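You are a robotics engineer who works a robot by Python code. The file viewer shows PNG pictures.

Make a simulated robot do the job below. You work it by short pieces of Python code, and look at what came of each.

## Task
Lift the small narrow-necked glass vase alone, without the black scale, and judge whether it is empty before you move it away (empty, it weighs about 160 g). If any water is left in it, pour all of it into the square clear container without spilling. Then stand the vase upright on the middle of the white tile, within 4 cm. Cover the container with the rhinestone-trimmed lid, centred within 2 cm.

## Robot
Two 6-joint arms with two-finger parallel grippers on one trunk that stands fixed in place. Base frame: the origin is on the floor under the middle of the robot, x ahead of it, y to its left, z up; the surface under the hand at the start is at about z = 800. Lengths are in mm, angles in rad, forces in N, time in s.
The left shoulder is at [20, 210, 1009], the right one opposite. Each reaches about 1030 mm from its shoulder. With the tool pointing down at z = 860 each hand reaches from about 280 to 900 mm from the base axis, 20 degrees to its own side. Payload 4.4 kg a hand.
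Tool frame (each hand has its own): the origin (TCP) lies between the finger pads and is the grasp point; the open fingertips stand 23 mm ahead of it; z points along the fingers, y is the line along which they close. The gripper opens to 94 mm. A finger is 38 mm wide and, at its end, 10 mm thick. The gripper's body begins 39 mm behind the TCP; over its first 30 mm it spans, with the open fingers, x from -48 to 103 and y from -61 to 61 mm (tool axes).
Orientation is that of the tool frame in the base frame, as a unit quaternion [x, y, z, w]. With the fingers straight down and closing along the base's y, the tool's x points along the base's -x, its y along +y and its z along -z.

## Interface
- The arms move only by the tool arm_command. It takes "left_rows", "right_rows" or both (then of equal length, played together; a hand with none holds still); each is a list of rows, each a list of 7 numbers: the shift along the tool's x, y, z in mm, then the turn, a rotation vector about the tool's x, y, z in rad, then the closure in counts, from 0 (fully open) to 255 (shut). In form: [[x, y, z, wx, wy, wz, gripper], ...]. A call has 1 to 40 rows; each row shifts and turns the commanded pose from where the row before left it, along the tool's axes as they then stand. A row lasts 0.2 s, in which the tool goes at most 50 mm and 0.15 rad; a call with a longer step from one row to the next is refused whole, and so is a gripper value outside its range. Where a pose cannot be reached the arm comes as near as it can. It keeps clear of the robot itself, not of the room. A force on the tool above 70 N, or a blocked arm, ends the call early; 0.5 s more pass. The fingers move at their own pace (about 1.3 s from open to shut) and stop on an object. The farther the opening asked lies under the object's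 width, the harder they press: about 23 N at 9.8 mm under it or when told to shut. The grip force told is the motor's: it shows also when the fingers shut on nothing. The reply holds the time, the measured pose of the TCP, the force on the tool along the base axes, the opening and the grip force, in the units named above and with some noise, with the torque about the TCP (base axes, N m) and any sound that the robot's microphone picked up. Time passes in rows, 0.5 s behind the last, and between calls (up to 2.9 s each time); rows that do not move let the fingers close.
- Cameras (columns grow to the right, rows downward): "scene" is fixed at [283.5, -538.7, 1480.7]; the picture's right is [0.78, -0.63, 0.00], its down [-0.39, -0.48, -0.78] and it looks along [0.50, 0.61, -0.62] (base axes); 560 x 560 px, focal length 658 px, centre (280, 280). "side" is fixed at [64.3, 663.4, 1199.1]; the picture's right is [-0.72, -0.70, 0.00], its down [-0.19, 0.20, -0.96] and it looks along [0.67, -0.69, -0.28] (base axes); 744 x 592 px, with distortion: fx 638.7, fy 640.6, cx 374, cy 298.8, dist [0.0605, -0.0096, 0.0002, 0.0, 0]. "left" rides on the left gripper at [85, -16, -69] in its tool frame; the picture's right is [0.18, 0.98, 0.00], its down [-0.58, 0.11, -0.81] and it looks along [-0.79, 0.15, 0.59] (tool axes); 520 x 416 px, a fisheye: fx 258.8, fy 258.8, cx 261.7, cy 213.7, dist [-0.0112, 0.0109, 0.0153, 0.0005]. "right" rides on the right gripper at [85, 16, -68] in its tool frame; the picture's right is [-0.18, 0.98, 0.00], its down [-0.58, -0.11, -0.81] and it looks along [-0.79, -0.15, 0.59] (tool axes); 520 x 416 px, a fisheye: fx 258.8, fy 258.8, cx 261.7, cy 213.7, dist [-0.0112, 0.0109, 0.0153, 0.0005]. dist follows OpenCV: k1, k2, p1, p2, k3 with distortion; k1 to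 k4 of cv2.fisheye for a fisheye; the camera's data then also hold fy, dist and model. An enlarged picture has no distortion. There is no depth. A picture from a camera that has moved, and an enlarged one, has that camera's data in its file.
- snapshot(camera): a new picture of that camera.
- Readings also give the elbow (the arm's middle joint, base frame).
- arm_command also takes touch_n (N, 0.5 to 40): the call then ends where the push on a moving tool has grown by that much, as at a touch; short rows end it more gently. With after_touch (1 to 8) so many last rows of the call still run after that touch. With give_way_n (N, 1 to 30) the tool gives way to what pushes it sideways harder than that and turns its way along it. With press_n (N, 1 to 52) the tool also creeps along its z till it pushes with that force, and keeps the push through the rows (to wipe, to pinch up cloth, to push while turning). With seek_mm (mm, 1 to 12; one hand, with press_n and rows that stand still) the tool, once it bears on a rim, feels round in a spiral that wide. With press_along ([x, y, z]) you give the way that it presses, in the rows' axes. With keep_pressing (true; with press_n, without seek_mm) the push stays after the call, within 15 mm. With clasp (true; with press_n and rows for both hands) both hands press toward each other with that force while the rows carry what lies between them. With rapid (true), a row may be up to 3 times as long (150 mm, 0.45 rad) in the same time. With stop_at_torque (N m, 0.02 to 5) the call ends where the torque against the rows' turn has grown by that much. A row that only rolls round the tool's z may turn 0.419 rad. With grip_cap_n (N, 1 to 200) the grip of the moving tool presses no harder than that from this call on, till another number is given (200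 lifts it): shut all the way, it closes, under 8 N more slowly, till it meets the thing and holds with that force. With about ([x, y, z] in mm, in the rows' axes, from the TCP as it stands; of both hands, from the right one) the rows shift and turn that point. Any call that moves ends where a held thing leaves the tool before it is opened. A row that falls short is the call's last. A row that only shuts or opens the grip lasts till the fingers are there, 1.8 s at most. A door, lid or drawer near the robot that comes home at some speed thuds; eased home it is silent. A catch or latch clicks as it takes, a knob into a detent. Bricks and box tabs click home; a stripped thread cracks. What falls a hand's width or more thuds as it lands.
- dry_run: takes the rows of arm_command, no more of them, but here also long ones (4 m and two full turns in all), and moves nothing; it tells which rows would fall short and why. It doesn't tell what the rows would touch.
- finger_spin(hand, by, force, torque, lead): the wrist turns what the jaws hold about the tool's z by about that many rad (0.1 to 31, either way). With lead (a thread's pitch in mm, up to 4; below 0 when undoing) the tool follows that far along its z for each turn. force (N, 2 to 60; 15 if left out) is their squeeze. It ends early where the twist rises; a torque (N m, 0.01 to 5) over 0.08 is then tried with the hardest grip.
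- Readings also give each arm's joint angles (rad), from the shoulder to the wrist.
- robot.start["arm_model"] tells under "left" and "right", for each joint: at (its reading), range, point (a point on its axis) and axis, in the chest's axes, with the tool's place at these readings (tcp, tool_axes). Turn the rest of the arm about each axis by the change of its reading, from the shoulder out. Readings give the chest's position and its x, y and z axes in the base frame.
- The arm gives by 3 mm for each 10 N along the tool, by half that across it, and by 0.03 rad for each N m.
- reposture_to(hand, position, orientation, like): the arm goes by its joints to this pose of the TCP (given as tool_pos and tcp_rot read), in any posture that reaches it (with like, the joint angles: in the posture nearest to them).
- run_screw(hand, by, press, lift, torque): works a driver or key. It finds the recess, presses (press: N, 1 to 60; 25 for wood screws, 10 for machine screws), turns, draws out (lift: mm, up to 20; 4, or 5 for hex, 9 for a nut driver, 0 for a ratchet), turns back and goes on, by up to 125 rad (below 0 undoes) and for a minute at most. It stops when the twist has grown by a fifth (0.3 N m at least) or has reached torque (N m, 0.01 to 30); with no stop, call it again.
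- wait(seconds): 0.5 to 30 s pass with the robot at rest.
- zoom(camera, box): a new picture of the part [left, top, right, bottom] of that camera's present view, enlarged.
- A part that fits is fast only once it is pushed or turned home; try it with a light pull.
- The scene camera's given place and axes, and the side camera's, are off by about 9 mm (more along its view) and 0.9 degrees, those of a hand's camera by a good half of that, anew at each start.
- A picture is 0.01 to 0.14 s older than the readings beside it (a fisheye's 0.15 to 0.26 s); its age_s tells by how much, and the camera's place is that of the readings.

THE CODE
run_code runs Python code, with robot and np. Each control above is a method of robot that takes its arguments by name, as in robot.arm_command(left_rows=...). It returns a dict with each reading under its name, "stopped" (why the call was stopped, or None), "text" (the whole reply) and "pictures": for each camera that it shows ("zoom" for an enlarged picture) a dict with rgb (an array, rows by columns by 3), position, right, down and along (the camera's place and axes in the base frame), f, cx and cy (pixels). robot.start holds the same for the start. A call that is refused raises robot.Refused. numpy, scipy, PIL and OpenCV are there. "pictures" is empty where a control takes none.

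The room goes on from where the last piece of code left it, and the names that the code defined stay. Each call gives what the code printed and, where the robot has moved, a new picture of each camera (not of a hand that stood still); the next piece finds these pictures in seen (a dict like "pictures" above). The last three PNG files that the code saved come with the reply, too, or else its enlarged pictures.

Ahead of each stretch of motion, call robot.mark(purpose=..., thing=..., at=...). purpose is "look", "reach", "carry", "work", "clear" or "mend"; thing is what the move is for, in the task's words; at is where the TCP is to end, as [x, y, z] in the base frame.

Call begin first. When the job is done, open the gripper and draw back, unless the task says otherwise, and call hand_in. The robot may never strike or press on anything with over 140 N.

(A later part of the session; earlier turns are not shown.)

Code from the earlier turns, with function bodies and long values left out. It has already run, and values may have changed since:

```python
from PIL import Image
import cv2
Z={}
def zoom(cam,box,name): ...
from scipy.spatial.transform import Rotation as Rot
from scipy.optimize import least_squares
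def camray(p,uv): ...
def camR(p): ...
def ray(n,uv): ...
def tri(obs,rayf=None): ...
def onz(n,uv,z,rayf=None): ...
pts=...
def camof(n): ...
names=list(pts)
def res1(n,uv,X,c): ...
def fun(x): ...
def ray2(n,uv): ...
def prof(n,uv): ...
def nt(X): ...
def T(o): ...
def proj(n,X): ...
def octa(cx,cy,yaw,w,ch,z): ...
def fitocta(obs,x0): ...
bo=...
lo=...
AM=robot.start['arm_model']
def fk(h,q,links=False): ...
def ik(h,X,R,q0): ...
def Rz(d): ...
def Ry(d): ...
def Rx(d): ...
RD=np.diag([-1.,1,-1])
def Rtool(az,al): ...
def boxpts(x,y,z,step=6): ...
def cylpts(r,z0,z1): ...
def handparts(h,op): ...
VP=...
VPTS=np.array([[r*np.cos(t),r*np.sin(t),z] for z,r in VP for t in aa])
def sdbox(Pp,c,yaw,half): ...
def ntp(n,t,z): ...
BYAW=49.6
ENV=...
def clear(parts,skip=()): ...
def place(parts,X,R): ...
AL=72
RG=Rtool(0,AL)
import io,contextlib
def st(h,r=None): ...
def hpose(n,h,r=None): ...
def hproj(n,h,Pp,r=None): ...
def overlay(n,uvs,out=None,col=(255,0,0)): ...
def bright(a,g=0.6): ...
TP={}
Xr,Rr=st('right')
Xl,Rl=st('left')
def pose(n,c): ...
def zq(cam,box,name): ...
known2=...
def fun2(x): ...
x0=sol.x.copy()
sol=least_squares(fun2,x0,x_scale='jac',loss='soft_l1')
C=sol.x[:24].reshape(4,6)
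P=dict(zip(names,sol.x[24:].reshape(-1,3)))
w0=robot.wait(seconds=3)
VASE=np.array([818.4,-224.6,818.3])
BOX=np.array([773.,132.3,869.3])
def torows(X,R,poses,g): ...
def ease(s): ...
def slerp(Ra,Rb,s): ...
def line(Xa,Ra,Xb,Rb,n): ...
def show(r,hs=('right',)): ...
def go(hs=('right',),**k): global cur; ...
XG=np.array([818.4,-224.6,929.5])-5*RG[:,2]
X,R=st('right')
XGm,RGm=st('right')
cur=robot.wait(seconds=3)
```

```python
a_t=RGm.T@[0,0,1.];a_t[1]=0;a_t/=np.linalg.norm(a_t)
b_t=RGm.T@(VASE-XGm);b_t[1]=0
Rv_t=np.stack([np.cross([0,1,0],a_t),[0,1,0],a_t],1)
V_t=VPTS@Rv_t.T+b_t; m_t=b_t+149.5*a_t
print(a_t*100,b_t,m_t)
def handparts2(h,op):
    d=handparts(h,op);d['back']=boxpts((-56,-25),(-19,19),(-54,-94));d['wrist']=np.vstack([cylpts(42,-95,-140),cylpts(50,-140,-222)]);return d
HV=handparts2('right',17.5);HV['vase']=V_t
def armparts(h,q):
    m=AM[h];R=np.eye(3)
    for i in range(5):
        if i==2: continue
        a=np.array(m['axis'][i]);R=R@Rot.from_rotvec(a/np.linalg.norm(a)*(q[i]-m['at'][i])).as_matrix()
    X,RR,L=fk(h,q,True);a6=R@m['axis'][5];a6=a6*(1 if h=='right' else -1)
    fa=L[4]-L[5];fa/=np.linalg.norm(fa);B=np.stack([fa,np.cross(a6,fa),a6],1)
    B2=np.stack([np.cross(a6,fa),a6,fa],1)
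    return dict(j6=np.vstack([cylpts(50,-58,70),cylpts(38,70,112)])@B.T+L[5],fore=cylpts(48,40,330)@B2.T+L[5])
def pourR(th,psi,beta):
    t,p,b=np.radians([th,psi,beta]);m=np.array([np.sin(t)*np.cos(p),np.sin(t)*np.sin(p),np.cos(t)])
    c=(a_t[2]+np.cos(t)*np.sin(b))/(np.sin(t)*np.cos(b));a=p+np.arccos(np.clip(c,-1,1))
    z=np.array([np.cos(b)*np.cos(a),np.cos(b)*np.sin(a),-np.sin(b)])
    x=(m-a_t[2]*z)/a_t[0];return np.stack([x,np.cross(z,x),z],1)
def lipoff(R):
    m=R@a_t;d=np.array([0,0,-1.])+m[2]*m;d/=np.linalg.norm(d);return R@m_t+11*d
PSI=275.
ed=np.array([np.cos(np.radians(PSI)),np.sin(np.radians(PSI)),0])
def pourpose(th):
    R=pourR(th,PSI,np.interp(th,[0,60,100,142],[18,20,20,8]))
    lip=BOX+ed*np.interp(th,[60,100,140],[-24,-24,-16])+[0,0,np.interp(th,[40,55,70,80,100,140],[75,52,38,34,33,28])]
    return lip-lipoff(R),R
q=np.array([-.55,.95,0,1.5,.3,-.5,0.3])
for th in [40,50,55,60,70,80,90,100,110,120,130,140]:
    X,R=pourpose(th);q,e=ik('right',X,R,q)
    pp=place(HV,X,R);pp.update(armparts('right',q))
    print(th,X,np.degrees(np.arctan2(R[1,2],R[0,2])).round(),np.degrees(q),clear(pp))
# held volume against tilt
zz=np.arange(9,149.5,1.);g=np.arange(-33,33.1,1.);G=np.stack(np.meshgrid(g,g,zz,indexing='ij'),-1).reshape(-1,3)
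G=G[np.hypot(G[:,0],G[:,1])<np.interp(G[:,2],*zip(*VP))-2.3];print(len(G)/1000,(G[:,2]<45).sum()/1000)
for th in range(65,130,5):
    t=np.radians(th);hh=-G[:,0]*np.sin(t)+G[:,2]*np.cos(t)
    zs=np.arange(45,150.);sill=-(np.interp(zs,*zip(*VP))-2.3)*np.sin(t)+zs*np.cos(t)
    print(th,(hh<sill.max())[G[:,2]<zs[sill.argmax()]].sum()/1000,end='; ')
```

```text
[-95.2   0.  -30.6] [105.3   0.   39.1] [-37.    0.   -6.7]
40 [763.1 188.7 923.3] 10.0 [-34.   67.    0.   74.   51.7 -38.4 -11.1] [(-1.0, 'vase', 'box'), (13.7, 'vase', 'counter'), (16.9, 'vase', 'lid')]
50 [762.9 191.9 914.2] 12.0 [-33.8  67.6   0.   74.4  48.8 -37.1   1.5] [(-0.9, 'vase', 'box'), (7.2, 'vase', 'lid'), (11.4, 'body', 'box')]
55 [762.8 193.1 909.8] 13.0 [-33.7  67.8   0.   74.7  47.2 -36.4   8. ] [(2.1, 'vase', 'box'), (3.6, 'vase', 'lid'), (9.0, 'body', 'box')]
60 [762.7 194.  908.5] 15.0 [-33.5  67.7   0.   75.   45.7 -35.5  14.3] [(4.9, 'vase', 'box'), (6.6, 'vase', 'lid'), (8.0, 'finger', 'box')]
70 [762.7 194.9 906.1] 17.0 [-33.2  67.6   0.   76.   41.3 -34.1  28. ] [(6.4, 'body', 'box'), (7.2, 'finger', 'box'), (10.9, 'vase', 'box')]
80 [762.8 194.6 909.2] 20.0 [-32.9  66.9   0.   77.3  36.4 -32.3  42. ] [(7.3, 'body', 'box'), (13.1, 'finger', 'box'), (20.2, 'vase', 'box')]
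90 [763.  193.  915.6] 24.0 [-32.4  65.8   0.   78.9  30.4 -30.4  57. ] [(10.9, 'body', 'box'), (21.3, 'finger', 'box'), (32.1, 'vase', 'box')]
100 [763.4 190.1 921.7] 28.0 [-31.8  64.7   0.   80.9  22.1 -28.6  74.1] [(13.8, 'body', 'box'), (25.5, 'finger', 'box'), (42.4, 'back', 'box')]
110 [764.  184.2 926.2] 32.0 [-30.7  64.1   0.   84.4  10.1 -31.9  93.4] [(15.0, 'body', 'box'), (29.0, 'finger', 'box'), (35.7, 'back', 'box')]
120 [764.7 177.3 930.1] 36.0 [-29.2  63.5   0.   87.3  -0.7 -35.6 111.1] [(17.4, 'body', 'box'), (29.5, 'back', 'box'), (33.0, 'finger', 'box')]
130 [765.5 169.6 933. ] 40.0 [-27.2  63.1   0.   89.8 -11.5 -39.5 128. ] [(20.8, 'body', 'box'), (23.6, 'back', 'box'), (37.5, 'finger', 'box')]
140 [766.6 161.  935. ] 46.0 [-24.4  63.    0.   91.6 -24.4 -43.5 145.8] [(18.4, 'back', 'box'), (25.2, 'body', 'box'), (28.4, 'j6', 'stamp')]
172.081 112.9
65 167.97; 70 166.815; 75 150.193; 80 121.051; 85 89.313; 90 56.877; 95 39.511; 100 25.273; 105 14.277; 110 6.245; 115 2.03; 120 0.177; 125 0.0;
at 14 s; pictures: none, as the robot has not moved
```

```python
from scipy.interpolate import CubicSpline,PchipInterpolator
def pourpose(th):
    R=pourR(th,PSI,np.interp(th,[0,60,100,142],[18,21,21,8]))
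    lip=BOX+ed*np.interp(th,[60,100,140],[-24,-24,-16])+[0,0,float(PchipInterpolator([50,60,70,80,100,120,142],[70,54,42,36,30,24,23])(th))]
    return lip-lipoff(R),R
def bez(Pts,s):
    Q=np.array(Pts,float)
    while len(Q)>1: Q=Q[:-1]*(1-s)+Q[1:]*s
    return Q[0]
def check(h,poses,parts,q=None,step=1,skip=(),extra=None):
    q=np.array(cur[h+'_joint angles']) if q is None else q
    for i,(X,R) in enumerate(poses):
        q,e=ik(h,X,R,q)
        if i%step==0 or i==len(poses)-1:
            pp=place(parts,X,R);pp.update(armparts(h,q))
            print(i,X,np.degrees(q).round(),'ERR' if e>1e-3 else '',clear(pp,skip)[:2],extra(X,R) if extra else '')
    return q
X0,R0_=st('right');X1,R1=pourpose(60)
Ru=Rtool(10,AL)
N=28;poses=[]
for s in np.arange(1,N+1)/N:
    X=bez([X0,[780,-200,1065],[715,-40,1040],[750,170,1075],X1],ease(s))
    R=slerp(slerp(R0_,Ru,ease(min(1,s/0.7))),R1,ease(np.clip((s-0.5)/0.5,0,1)))
    poses.append((X,R))
ex=lambda X,R:(round(np.degrees(np.arccos(min(1,(R@a_t)[2])))),X+R@m_t)
check('right',poses,HV,step=2,extra=ex)
rows=torows(X0,R0_,poses,255);A=np.array(rows);print(np.linalg.norm(A[:,:3],axis=1).max(),np.linalg.norm(A[:,3:6],axis=1).max())
print(robot.dry_run(right_rows=rows)['text'])
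```

```text
0 [ 814.3 -224.1  967.5] [ -5.  47.   0.  93.  20. -34. -34.]  [(32.3, 'vase', 'scale'), (53.8, 'cam', 'scale')] (0, array([ 819.3, -224.1, 1004.8]))
2 [ 810.2 -220.5  977.9] [ -6.  46.   0.  94.  20. -34. -35.]  [(42.7, 'vase', 'scale'), (64.3, 'cam', 'scale')] (0, array([ 815.2, -220.5, 1015.2]))
4 [ 802.1 -210.7  994.5] [ -7.  44.   0.  95.  21. -33. -35.]  [(59.3, 'vase', 'scale'), (80.9, 'cam', 'scale')] (0, array([ 807.1, -210.5, 1031.8]))
6 [ 790.5 -190.7 1012.3] [ -9.  42.   0.  96.  23. -32. -37.]  [(77.0, 'vase', 'scale'), (99.0, 'cam', 'scale')] (0, array([ 795.5, -190.5, 1049.6]))
8 [ 776.8 -157.9 1027.4] [-12.  41.   0.  98.  26. -33. -39.]  [(92.1, 'vase', 'scale'), (101.1, 'vase', 'stamp')] (0, array([ 781.8, -157.5, 1064.7]))
10 [ 763.4 -111.8 1037.8] [-16.  41.   0.  99.  30. -33. -42.]  [(65.8, 'vase', 'stamp'), (98.2, 'cam', 'stamp')] (0, array([ 768.5, -111.2, 1075.1]))
12 [ 752.8  -55.1 1042.6] [-21.  42.   0.  98.  36. -34. -45.]  [(49.4, 'vase', 'stamp'), (80.3, 'vase', 'cab')] (0, array([ 757.9,  -54.4, 1079.9]))
14 [ 746.9    6.7 1040.9] [-26.  45.   0.  95.  41. -35. -47.]  [(47.4, 'vase', 'stamp'), (48.0, 'vase', 'cab')] (1, array([ 752. ,    6.9, 1078.2]))
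16 [ 745.8   66.5 1031.8] [-29.  49.   0.  90.  47. -35. -45.]  [(43.2, 'vase', 'handles'), (45.3, 'vase', 'stamp')] (7, array([ 751.9,   62.7, 1068.8]))
18 [ 748.6  117.6 1014.7] [-32.  54.   0.  84.  51. -35. -37.]  [(37.8, 'vase', 'box'), (58.8, 'finger', 'handles')] (18, array([ 756. ,  107. , 1050.1]))
20 [753.2 155.3 990.2] [-33.  58.   0.  80.  54. -35. -25.]  [(7.8, 'vase', 'box'), (59.4, 'finger', 'handles')] (30, array([ 761.6,  137.1, 1022.1]))
22 [757.8 178.6 961.4] [-34.  62.   0.  77.  53. -34. -12.]  [(3.6, 'vase', 'box'), (52.2, 'vase', 'lid')] (43, array([766.4, 153.6, 988.2]))
24 [761.  189.9 934.5] [-34.  65.   0.  75.  51. -34.   2.]  [(4.1, 'vase', 'box'), (25.8, 'vase', 'lid')] (53, array([769.2, 160.1, 956.1]))
26 [762.5 193.7 917.6] [-34.  67.   0.  74.  49. -34.  10.]  [(7.2, 'vase', 'box'), (14.5, 'vase', 'lid')] (59, array([770.3, 161.6, 935.7]))
27 [762.7 194.1 915.3] [-34.  67.   0.  74.  49. -34.  11.]  [(7.1, 'vase', 'box'), (13.3, 'vase', 'lid')] (60, array([770.4, 161.7, 932.8]))
31.22931125371973 0.11658465568623974
every row is in reach
at 14 s; pictures: scene, side
```

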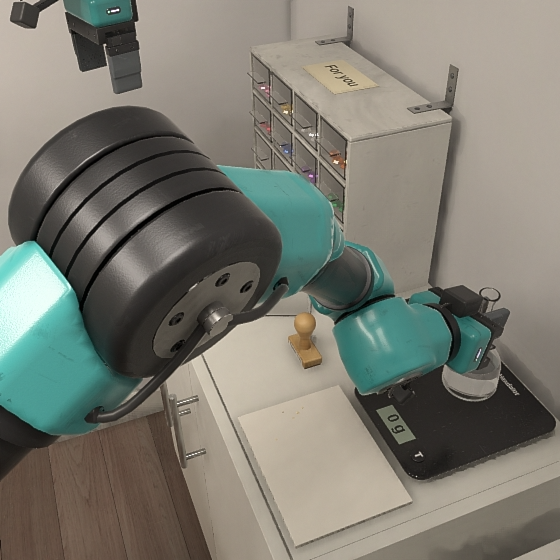

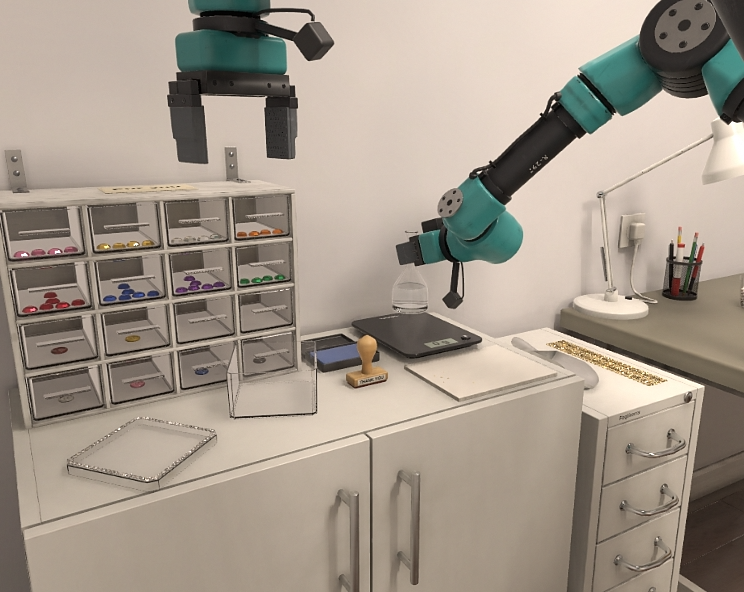

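```python
def pourpose(th):
    R=pourR(th,PSI,np.interp(th,[0,60,100,142],[18,21,21,8]))
    lip=BOX+ed*np.interp(th,[60,100,140],[-24,-24,-16])+[0,0,float(PchipInterpolator([50,62,70,80,100,120,142],[90,66,51,39,31,25,24])(th))]
    return lip-lipoff(R),R
X1,R1=pourpose(62)
N=30;poses=[]
for s in np.arange(1,N+1)/N:
    X=bez([X0,[780,-200,1055],[715,-40,1030],[750,178,1090],X1],ease(s))
    R=slerp(slerp(R0_,Ru,ease(min(1,s/0.7))),R1,ease(np.clip((s-0.47)/0.53,0,1)))
    poses.append((X,R))
mc=min(clear(place(HV,X,R))[0] for X,R in poses);print(mc)
assert mc[0]>14
robot.mark(purpose='carry',thing='glass vase',at=X1.tolist())
go(right_rows=torows(X0,R0_,poses,255))
zq('side',[150,250,390,440],'sd_p');zq('scene',[190,160,360,330],'sc_p')
X,R=st('right')
overlay('sd_p',proj('sd_p',V_t@R.T+X));overlay('sc_p',proj('sc_p',V_t@R.T+X))
```

```text
(12.2, 'vase', 'box')
Traceback (most recent call last):
  File "code24", line 13, in <module>
    assert mc[0]>14
           ^^^^^^^^
AssertionError
at 14 s; pictures: none, as the robot has not moved
```

```python
N=30;poses=[]
for s in np.arange(1,N+1)/N:
    X=bez([X0,[780,-200,1055],[715,-40,1020],[750,185,1110],X1],ease(s))
    R=slerp(slerp(R0_,Ru,ease(min(1,s/0.7))),R1,ease(np.clip((s-0.47)/0.53,0,1)))
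    poses.append((X,R))
mc=min(clear(place(HV,X,R))[0] for X,R in poses);print(mc)
assert mc[0]>14
robot.mark(purpose='carry',thing='glass vase',at=X1.tolist())
go(right_rows=torows(X0,R0_,poses,255))
zq('side',[150,250,390,440],'sd_p');zq('scene',[190,160,360,330],'sc_p')
X,R=st('right')
overlay('sd_p',proj('sd_p',V_t@R.T+X));overlay('sc_p',proj('sc_p',V_t@R.T+X))
```

```text
(15.8, 'vase', 'box')
t 20.5 stopped None
right_tool_pos: [762.9, 195.1, 928.9]
right_tcp_rot: [0.358, 0.743, 0.364, 0.433]
right_force: [0.1, -0.4, -2.5]
right_ft_torque: [-0.19, -0.03, 0.0]
right_opening: 17.4
right_grip_force: 23.1
right_joint angles: [-0.59, 1.154, 0.0, 1.293, 0.881, -0.581, 0.199]
right joints allow a turn about the tool's z of: [2.793, -3.142]
at 20 s; pictures: scene, right, side, sd_p.png, sc_p.png
```

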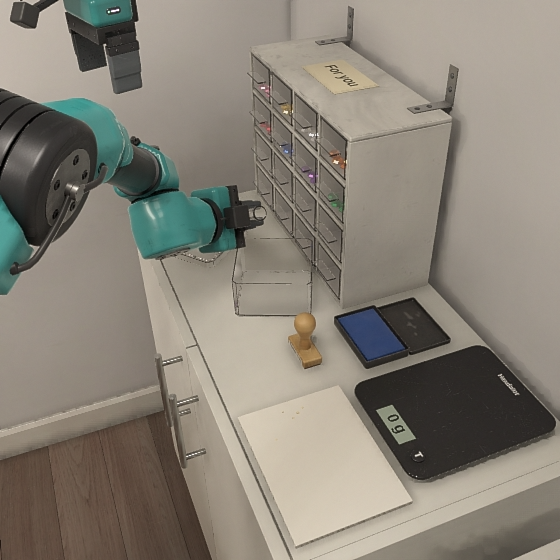

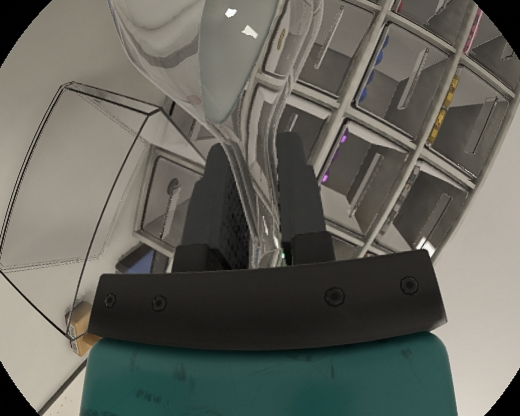

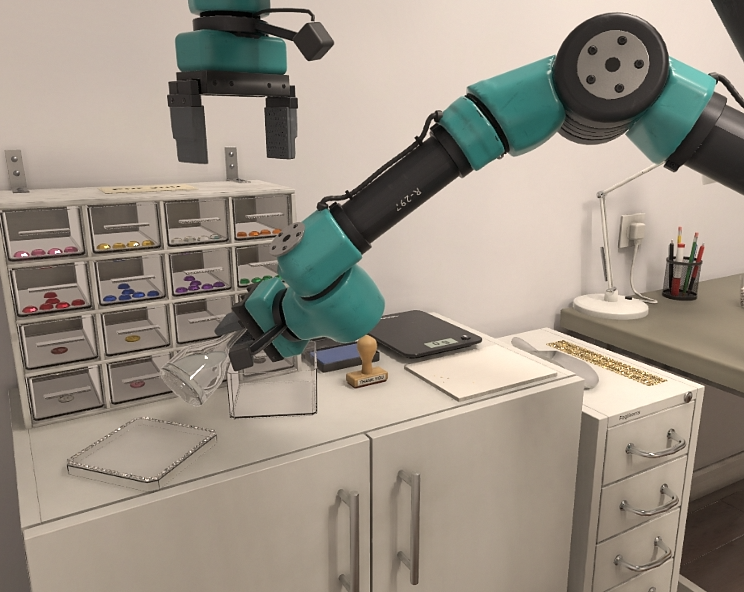

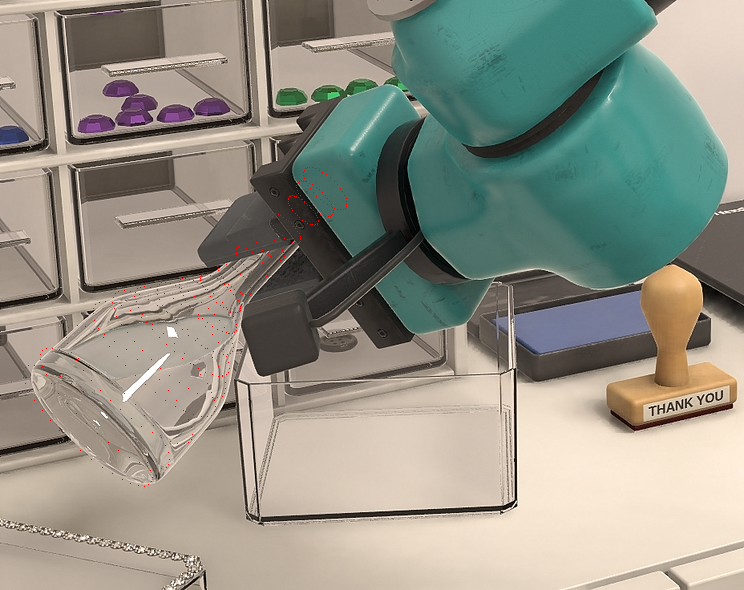

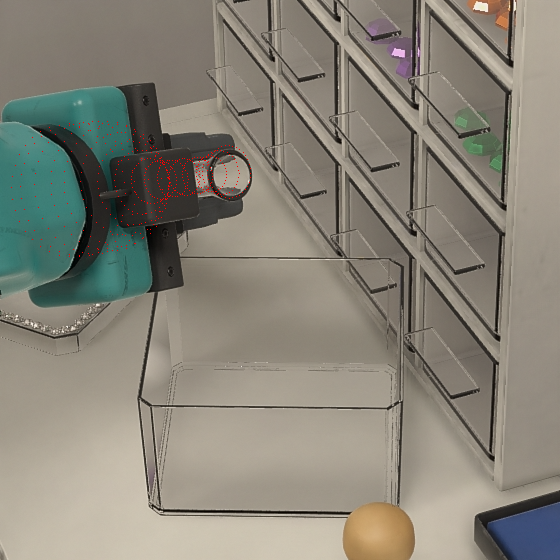

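```python
ths=PchipInterpolator([0,2,10,40],[62,64.5,79,96])(np.arange(1,41))
poses=[pourpose(t) for t in ths]
print(min(clear(place(HV,*pourpose(t)))[0] for t in range(62,142,3)))
X,R=st('right')
robot.mark(purpose='work',thing='pour the water from the vase into the square clear container',at=pourpose(140)[0].tolist())
go(right_rows=torows(X,R,poses,255))
Image.fromarray(cv2.resize(cur['pictures']['scene']['rgb'][170:330,190:350],None,fx=4,fy=4,interpolation=cv2.INTER_CUBIC)).save('now.png') if 'scene' in cur['pictures'] else None
zq('side',[150,250,390,440],'sd_p');zq('scene',[190,160,360,330],'sc_p')
```

```text
(11.4, 'body', 'box')
t 28.5 stopped None
right_tool_pos: [762.9, 193.2, 918.4]
right_tcp_rot: [0.516, 0.641, 0.517, 0.235]
right_force: [-0.6, -1.0, -1.5]
right_ft_torque: [-0.18, -0.03, -0.01]
right_opening: 17.4
right_grip_force: 22.9
right_joint angles: [-0.559, 1.138, 0.0, 1.393, 0.459, -0.492, 1.171]
right joints allow a turn about the tool's z of: [1.745, -4.189]
at 30 s; pictures: scene, right, side, sd_p.png, sc_p.png
```

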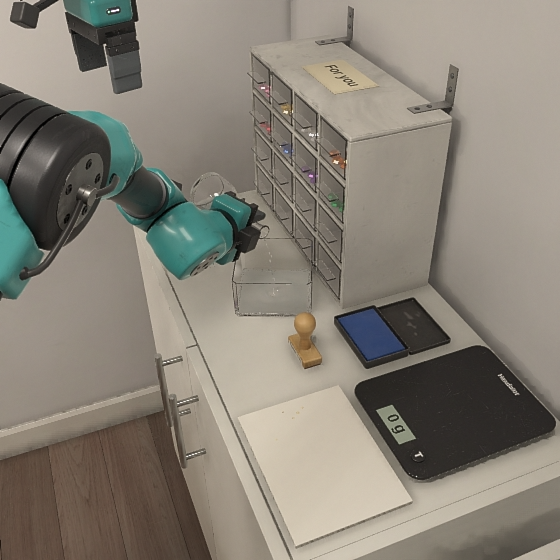

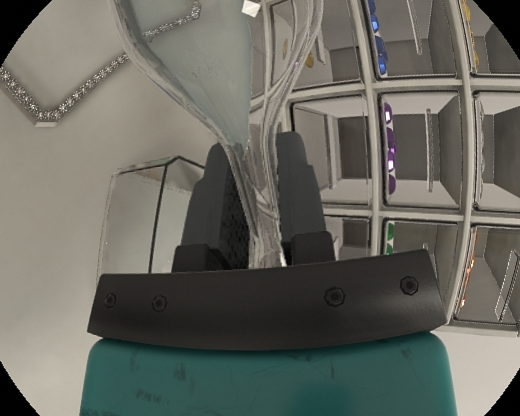

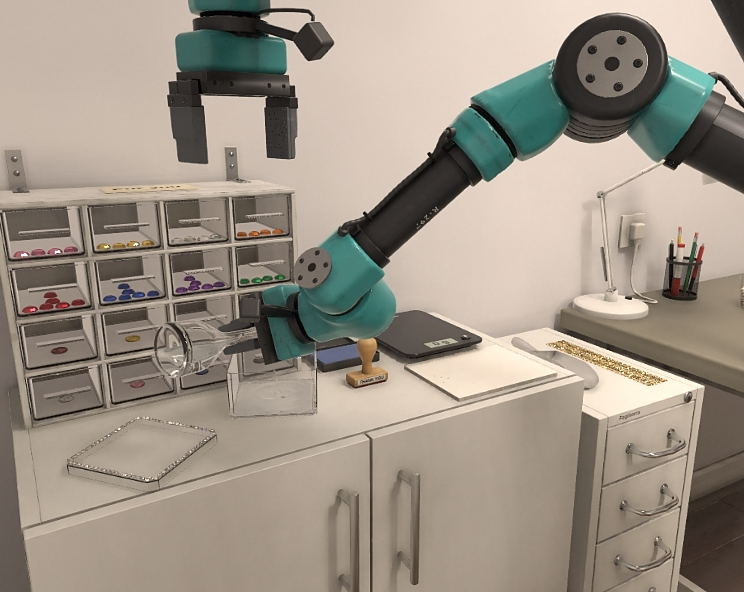

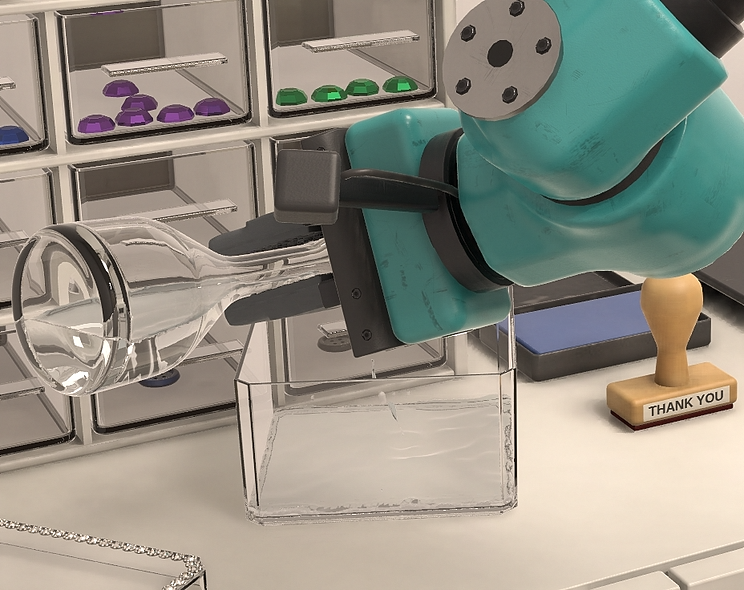

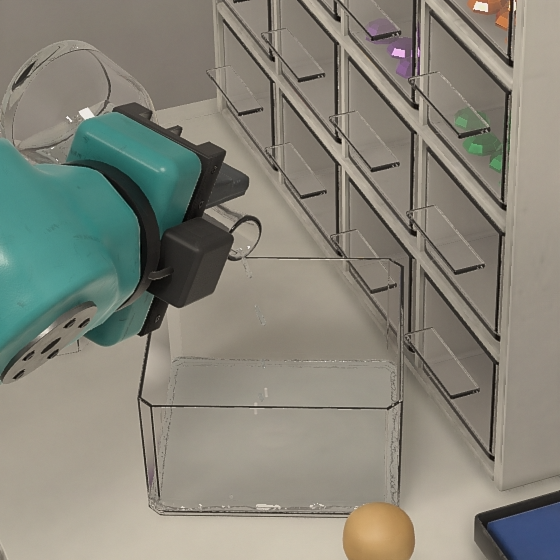

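```python
ths=PchipInterpolator([0,15,28,37,40],[96,107,122,137,140])(np.arange(1,41))
poses=[pourpose(t) for t in ths]
X,R=st('right')
go(right_rows=torows(X,R,poses,255))
cur=robot.wait(seconds=4);show(cur)
zq('side',[150,250,390,440],'sd_p');zq('scene',[190,140,380,330],'sc_p');zq('right',[100,0,370,270],'r_p')
```

```text
t 42.5 stopped None
right_tool_pos: [765.7, 159.7, 929.5]
right_tcp_rot: [0.594, 0.472, 0.645, -0.089]
right_force: [0.2, -1.1, -1.7]
right_ft_torque: [-0.07, -0.01, -0.01]
right_opening: 17.4
right_grip_force: 23.0
right_joint angles: [-0.422, 1.105, 0.0, 1.599, -0.428, -0.763, 2.541]
right joints allow a turn about the tool's z of: [0.349, -5.411]
t 46.5 stopped None
right_tool_pos: [765.8, 159.6, 929.4]
right_tcp_rot: [0.594, 0.472, 0.645, -0.089]
right_force: [0.7, 0.1, -1.2]
right_mean force: [0.07, -0.14, -1.57]
right_ft_torque: [-0.03, -0.02, 0.0]
right_opening: 17.4
right_grip_force: 23.3
right_joint angles: [-0.422, 1.105, 0.0, 1.599, -0.428, -0.763, 2.539]
at 47 s; pictures: scene, right, side, sd_p.png, sc_p.png, r_p.png
```

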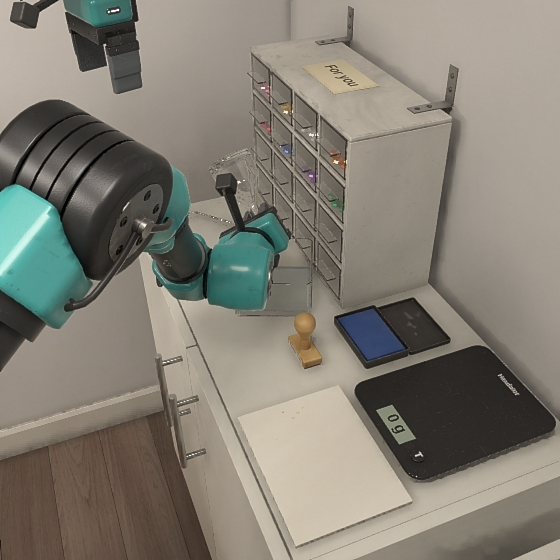

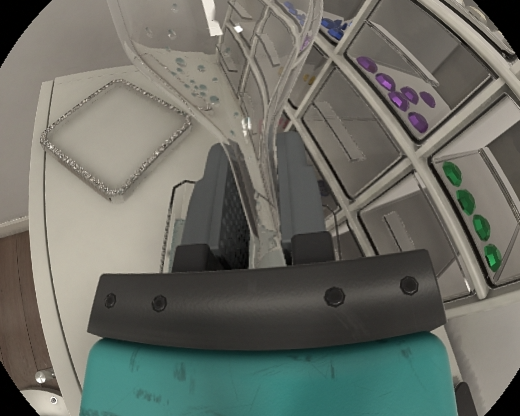

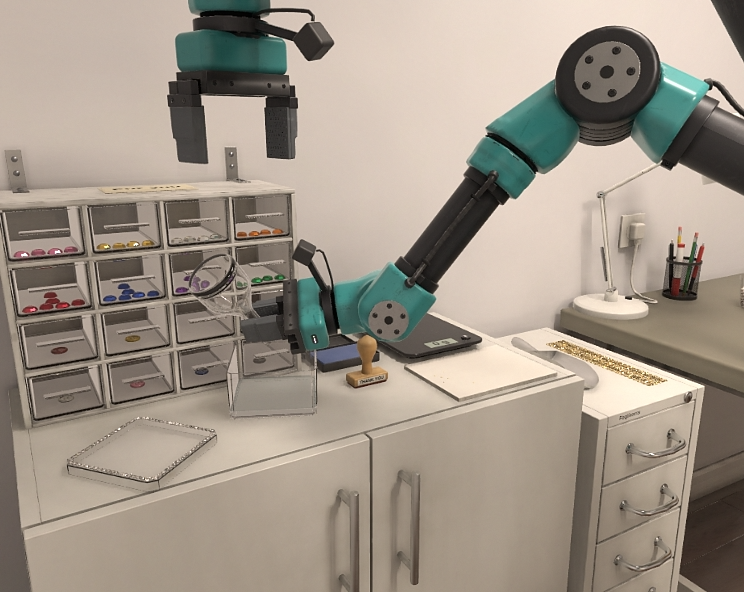

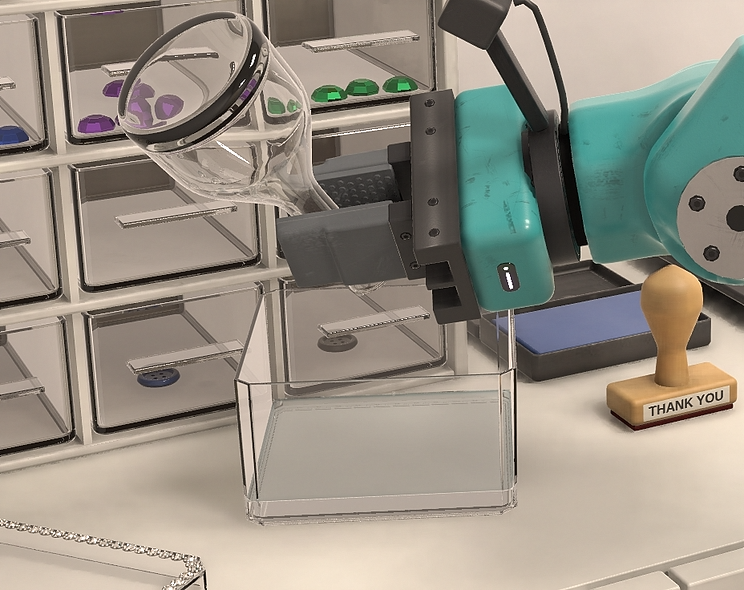

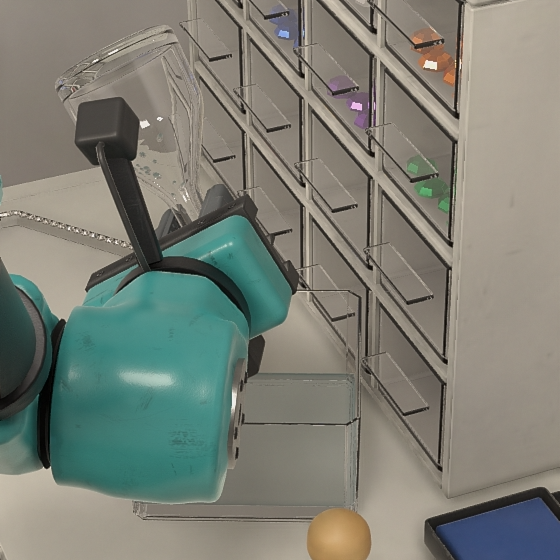

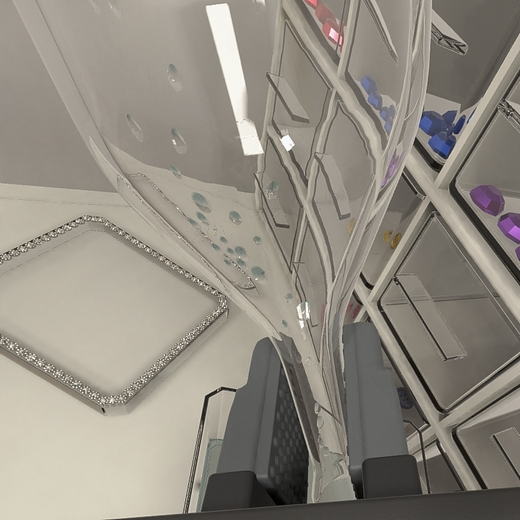

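```python
TILE=np.mean([P['t%d'%i] for i in range(1,5)],0);print(TILE)
Ru=Rtool(10,np.degrees(np.arccos(-a_t[2])));print(Ru@a_t*100)
XT=TILE-Ru@b_t
X0,R0_=st('right')
m0=X0+R0_@m_t;m1=XT+Ru@m_t+[0,0,8]
R62=pourpose(62)[1]
def Rth(th): return pourpose(th)[1] if th>=62 else slerp(Ru,R62,th/62)
N=40;poses=[]
for s in np.arange(1,N+1)/N:
    u=min(1,s/0.68);th=140*(1-(0.35*u+0.65*ease(u)) if False else 1-ease(u));R=Rth(th)
    m=bez([m0,m0+[0,0,110],m0+[-10,10,230],m1+[30,120,130],m1+[0,0,70],m1],ease(s**1.25))
    poses.append((m-R@m_t,R))
check('right',poses,HV,step=2,extra=ex)
rows=torows(X0,R0_,poses,255);A=np.array(rows);print(np.linalg.norm(A[:,:3],axis=1).max(),np.linalg.norm(A[:,3:6],axis=1).max())
```

```text
[ 615.3 -165.9  805.9]
[ -0.  -0. 100.]
0 [765.8 159.8 929.4] [-24.  63.   0.  92. -24. -44. 145.]  [(13.3, 'back', 'box'), (19.6, 'body', 'box')] (139, array([771.6, 138.3, 899.1]))
2 [765.4 162.  929.9] [-25.  63.   0.  91. -19. -42. 137.]  [(16.3, 'back', 'box'), (19.0, 'body', 'box')] (135, array([771.6, 138.3, 901.4]))
4 [764.9 165.8 932.4] [-27.  63.   0.  90. -10. -38. 125.]  [(20.5, 'body', 'box'), (24.2, 'back', 'box')] (128, array([771.5, 138.3, 907.6]))
6 [764.2 170.  937.6] [-29.  62.   0.  88.   1. -33. 107.]  [(26.3, 'body', 'box'), (37.9, 'back', 'box')] (117, array([771.4, 138.4, 918.5]))
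8 [763.3 173.3 945.7] [-31.  61.   0.  84.  17. -27.  82.]  [(38.3, 'body', 'box'), (51.6, 'finger', 'box')] (104, array([770.9, 138.2, 934.4]))
10 [761.7 174.1 956.8] [-32.  61.   0.  81.  34. -27.  53.]  [(54.0, 'body', 'box'), (58.2, 'vase', 'box')] (90, array([769.6, 137.3, 955.1]))
12 [758.8 170.3 970.9] [-33.  60.   0.  79.  46. -29.  27.]  [(50.8, 'vase', 'box'), (59.5, 'finger', 'handles')] (75, array([766.7, 134.4, 979.3]))
14 [753.1 159.8 987.3] [-33.  58.   0.  80.  52. -32.   6.]  [(37.9, 'vase', 'box'), (66.0, 'finger', 'handles')] (59, array([ 761.1,  127.7, 1005.3]))
16 [ 743.2  140.7 1004.3] [-33.  55.   0.  83.  52. -33.  -9.]  [(30.3, 'vase', 'box'), (66.6, 'finger', 'handles')] (44, array([ 751.8,  114.9, 1030.2]))
18 [ 729.8  112.5 1019.6] [-33.  51.   0.  88.  50. -35. -22.]  [(38.7, 'vase', 'box'), (74.2, 'finger', 'handles')] (31, array([ 738.2,   94. , 1051.3]))
20 [ 712.9   75.3 1030.6] [-31.  47.   0.  95.  46. -37. -30.]  [(44.7, 'vase', 'box'), (60.3, 'vase', 'stamp')] (19, array([ 720.4,   64.1, 1065.7]))
22 [ 693.1   31.3 1035. ] [-30.  43.   0. 103.  40. -40. -35.]  [(37.9, 'vase', 'stamp'), (60.1, 'vase', 'box')] (9, array([ 699.4,   26.3, 1071.8]))
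24 [ 672.   -15.7 1031.8] [-27.  39.   0. 111.  34. -43. -36.]  [(37.4, 'vase', 'stamp'), (91.4, 'vase', 'box')] (3, array([ 677.4,  -16.6, 1069. ]))
26 [ 651.8  -60.9 1021.1] [-24.  37.   0. 118.  27. -46. -33.]  [(30.6, 'vase', 'stamp'), (96.0, 'vase', 'scale')] (0, array([ 656.8,  -60. , 1058.4]))
28 [ 634.8  -99.9 1004.7] [-20.  35.   0. 123.  21. -50. -29.]  [(54.4, 'vase', 'stamp'), (81.4, 'vase', 'scale')] (0, array([ 639.7,  -99.1, 1042. ]))
30 [ 622.6 -130.7  985.2] [-16.  35.   0. 127.  16. -53. -26.]  [(65.7, 'vase', 'tile'), (67.5, 'vase', 'scale')] (0, array([ 627.5, -129.8, 1022.5]))
32 [ 615.2 -151.1  965.5] [-13.  36.   0. 130.  12. -56. -24.]  [(46.0, 'vase', 'tile'), (52.3, 'vase', 'counter')] (0, array([ 620.2, -150.3, 1002.8]))
34 [ 611.7 -162.   947.9] [-11.  38.   0. 131.   9. -59. -23.]  [(28.4, 'vase', 'tile'), (34.7, 'vase', 'counter')] (0, array([ 616.7, -161.2,  985.2]))
36 [ 610.6 -166.1  934.5] [-10.  39.   0. 131.   8. -61. -22.]  [(15.0, 'vase', 'tile'), (21.3, 'vase', 'counter')] (0, array([ 615.5, -165.2,  971.8]))
38 [ 610.4 -166.8  927.1] [-10.  40.   0. 131.   7. -62. -22.]  [(7.6, 'vase', 'tile'), (13.9, 'vase', 'counter')] (0, array([ 615.3, -165.9,  964.4]))
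39 [ 610.4 -166.8  926.1] [-10.  40.   0. 131.   7. -62. -22.]  [(6.6, 'vase', 'tile'), (12.9, 'vase', 'counter')] (0, array([ 615.3, -165.9,  963.4]))
26.01050527331319 0.13862119177556229
at 47 s; pictures: none, as the robot has not moved
```

```python
robot.mark(purpose='carry',thing='glass vase',at=XT.tolist())
go(right_rows=rows)
X,R=st('right');print(X+R@b_t,R@a_t*100)
zq('side',[410,250,570,410],'sd_p');zq('scene',[230,320,430,520],'sc_p')
overlay('sd_p',proj('sd_p',V_t@R.T+X));overlay('sc_p',proj('sc_p',V_t@R.T+X))
```

```text
t 54.7 stopped None
right_tool_pos: [613.0, -168.5, 927.1]
right_tcp_rot: [-0.072, 0.804, 0.051, 0.588]
right_force: [0.1, 0.2, -1.1]
right_ft_torque: [0.02, 0.0, 0.03]
right_opening: 17.4
right_grip_force: 22.7
right_joint angles: [-0.168, 0.703, 0.0, 2.288, 0.119, -1.07, -0.389]
right joints allow a turn about the tool's z of: [3.316, -2.618]
[ 618.3 -167.9  814.9] [ -0.3   0.2 100. ]
at 55 s; pictures: scene, right, side, sd_p.png, sc_p.png
```

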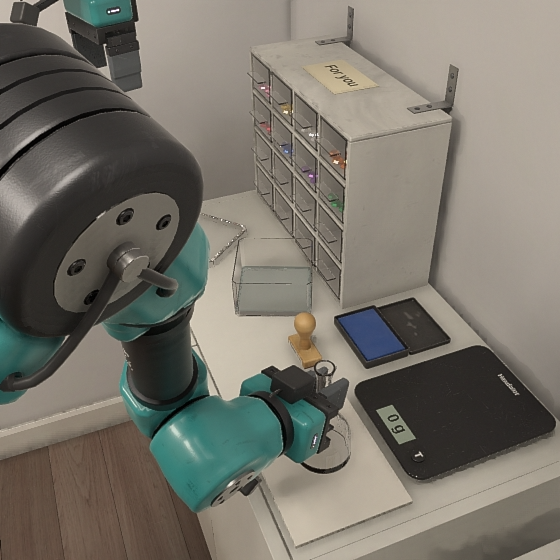

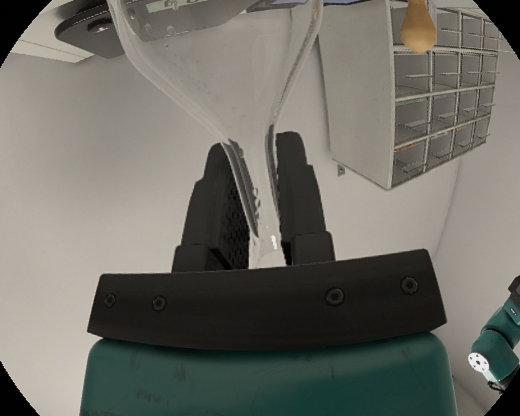

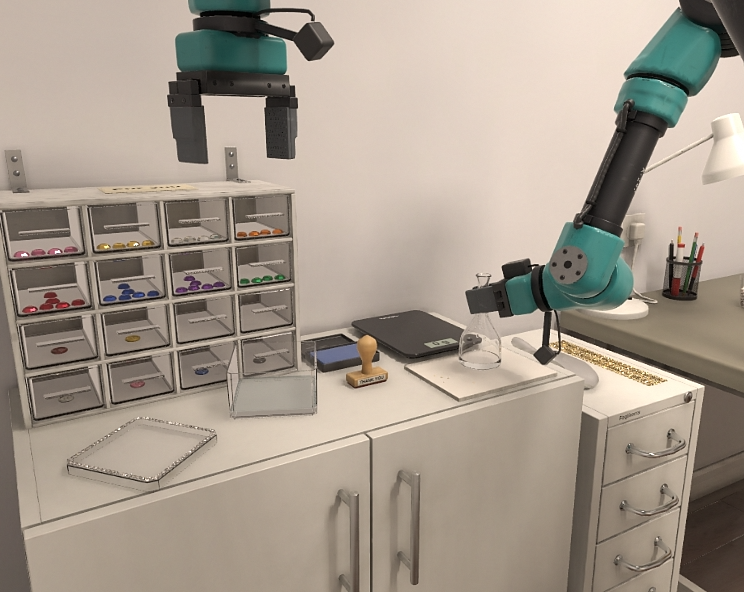

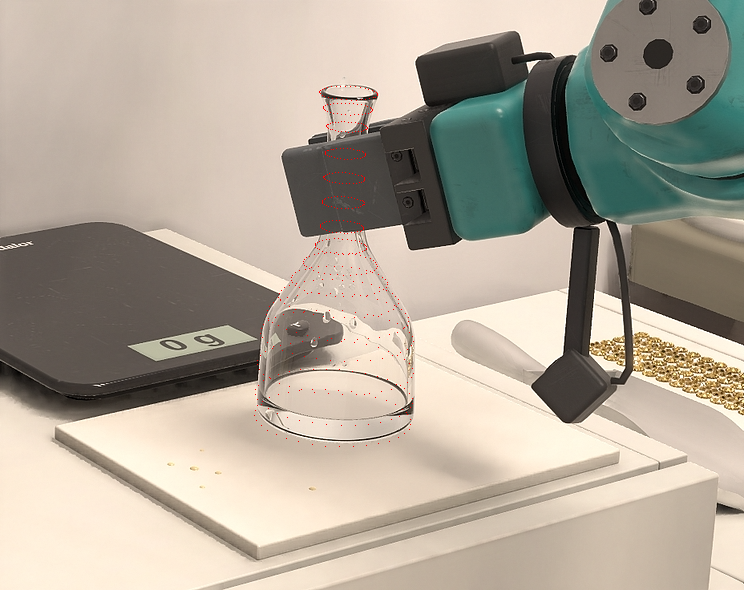

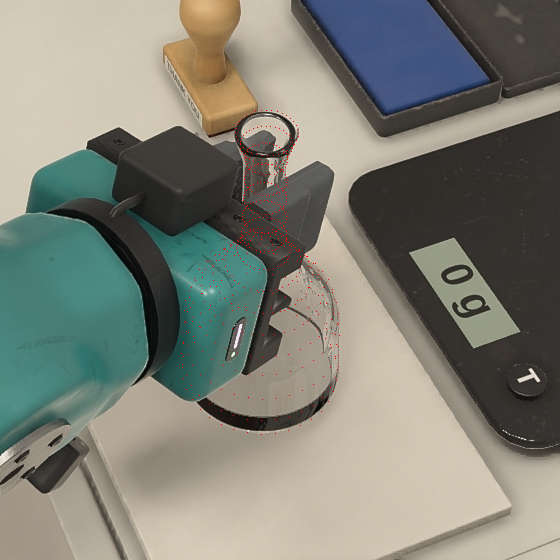

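```python
X,R=st('right')
dz=np.cumsum([1.5,2.5,2,1.2]+[0.7]*9)
poses=[(X+np.array([-2,1.5,0])*min(1,d/6)-[0,0,d],R) for d in dz]
go(right_rows=torows(X,R,poses,255),touch_n=2.5)
X,R=st('right');print(X+R@b_t)
```

```text
t 56.2 stopped stopped in row 5 (right hand): the force on the tool changed by as much as was asked; the commanded pose now lies on the row's line, as far along as the tool got
right_tool_pos: [611.6, -166.3, 919.6]
right_tcp_rot: [-0.072, 0.805, 0.051, 0.587]
right_force: [1.2, -0.3, -0.1]
right_ft_torque: [0.0, -0.03, -0.01]
right_opening: 17.4
right_grip_force: 22.9
right_joint angles: [-0.168, 0.717, 0.0, 2.295, 0.117, -1.091, -0.387]
right joints allow a turn about the tool's z of: [3.316, -2.618]
stopped in row 5 (right hand): the force on the tool changed by as much as was asked; the commanded pose now lies on the row's line, as far along as the tool got
[ 616.6 -165.7  807.4]
at 56 s; pictures: scene, right, side
```

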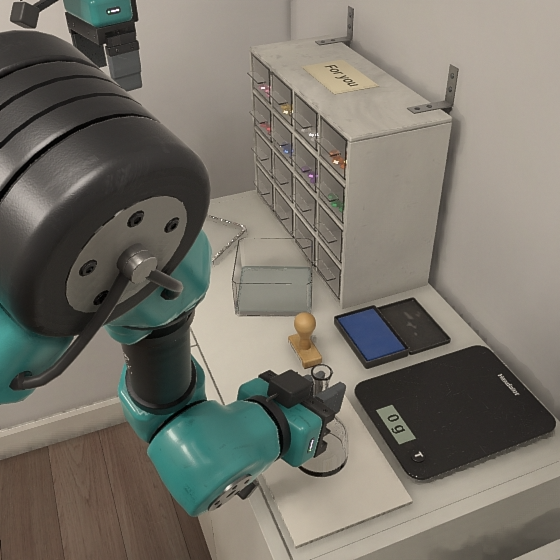

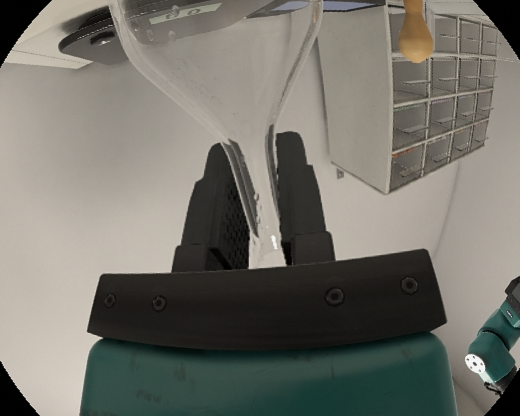

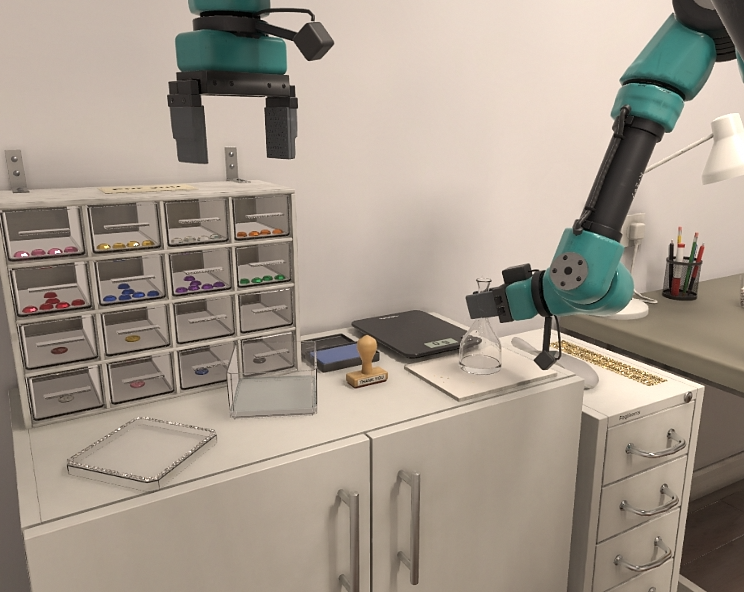

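```python
cur=robot.wait(seconds=1.5);show(cur)
zq('right',[440,270,520,400],'r_lw');zq('scene',[0,0,260,160],'sc_lw')
Image.fromarray(cv2.resize(Z['scene0']['rgb'][:120,:330],None,fx=3,fy=3,interpolation=cv2.INTER_CUBIC)).save('s0.png')
```

```text
t 57.7 stopped None
right_tool_pos: [611.5, -166.3, 919.6]
right_tcp_rot: [-0.073, 0.805, 0.051, 0.587]
right_force: [-0.1, -0.7, -0.4]
right_mean force: [0.08, -0.46, -0.11]
right_ft_torque: [-0.02, 0.0, -0.03]
right_opening: 17.4
right_grip_force: 22.6
right_joint angles: [-0.168, 0.717, 0.0, 2.295, 0.117, -1.091, -0.386]
at 58 s; pictures: scene, side, r_lw.png, sc_lw.png, s0.png
```

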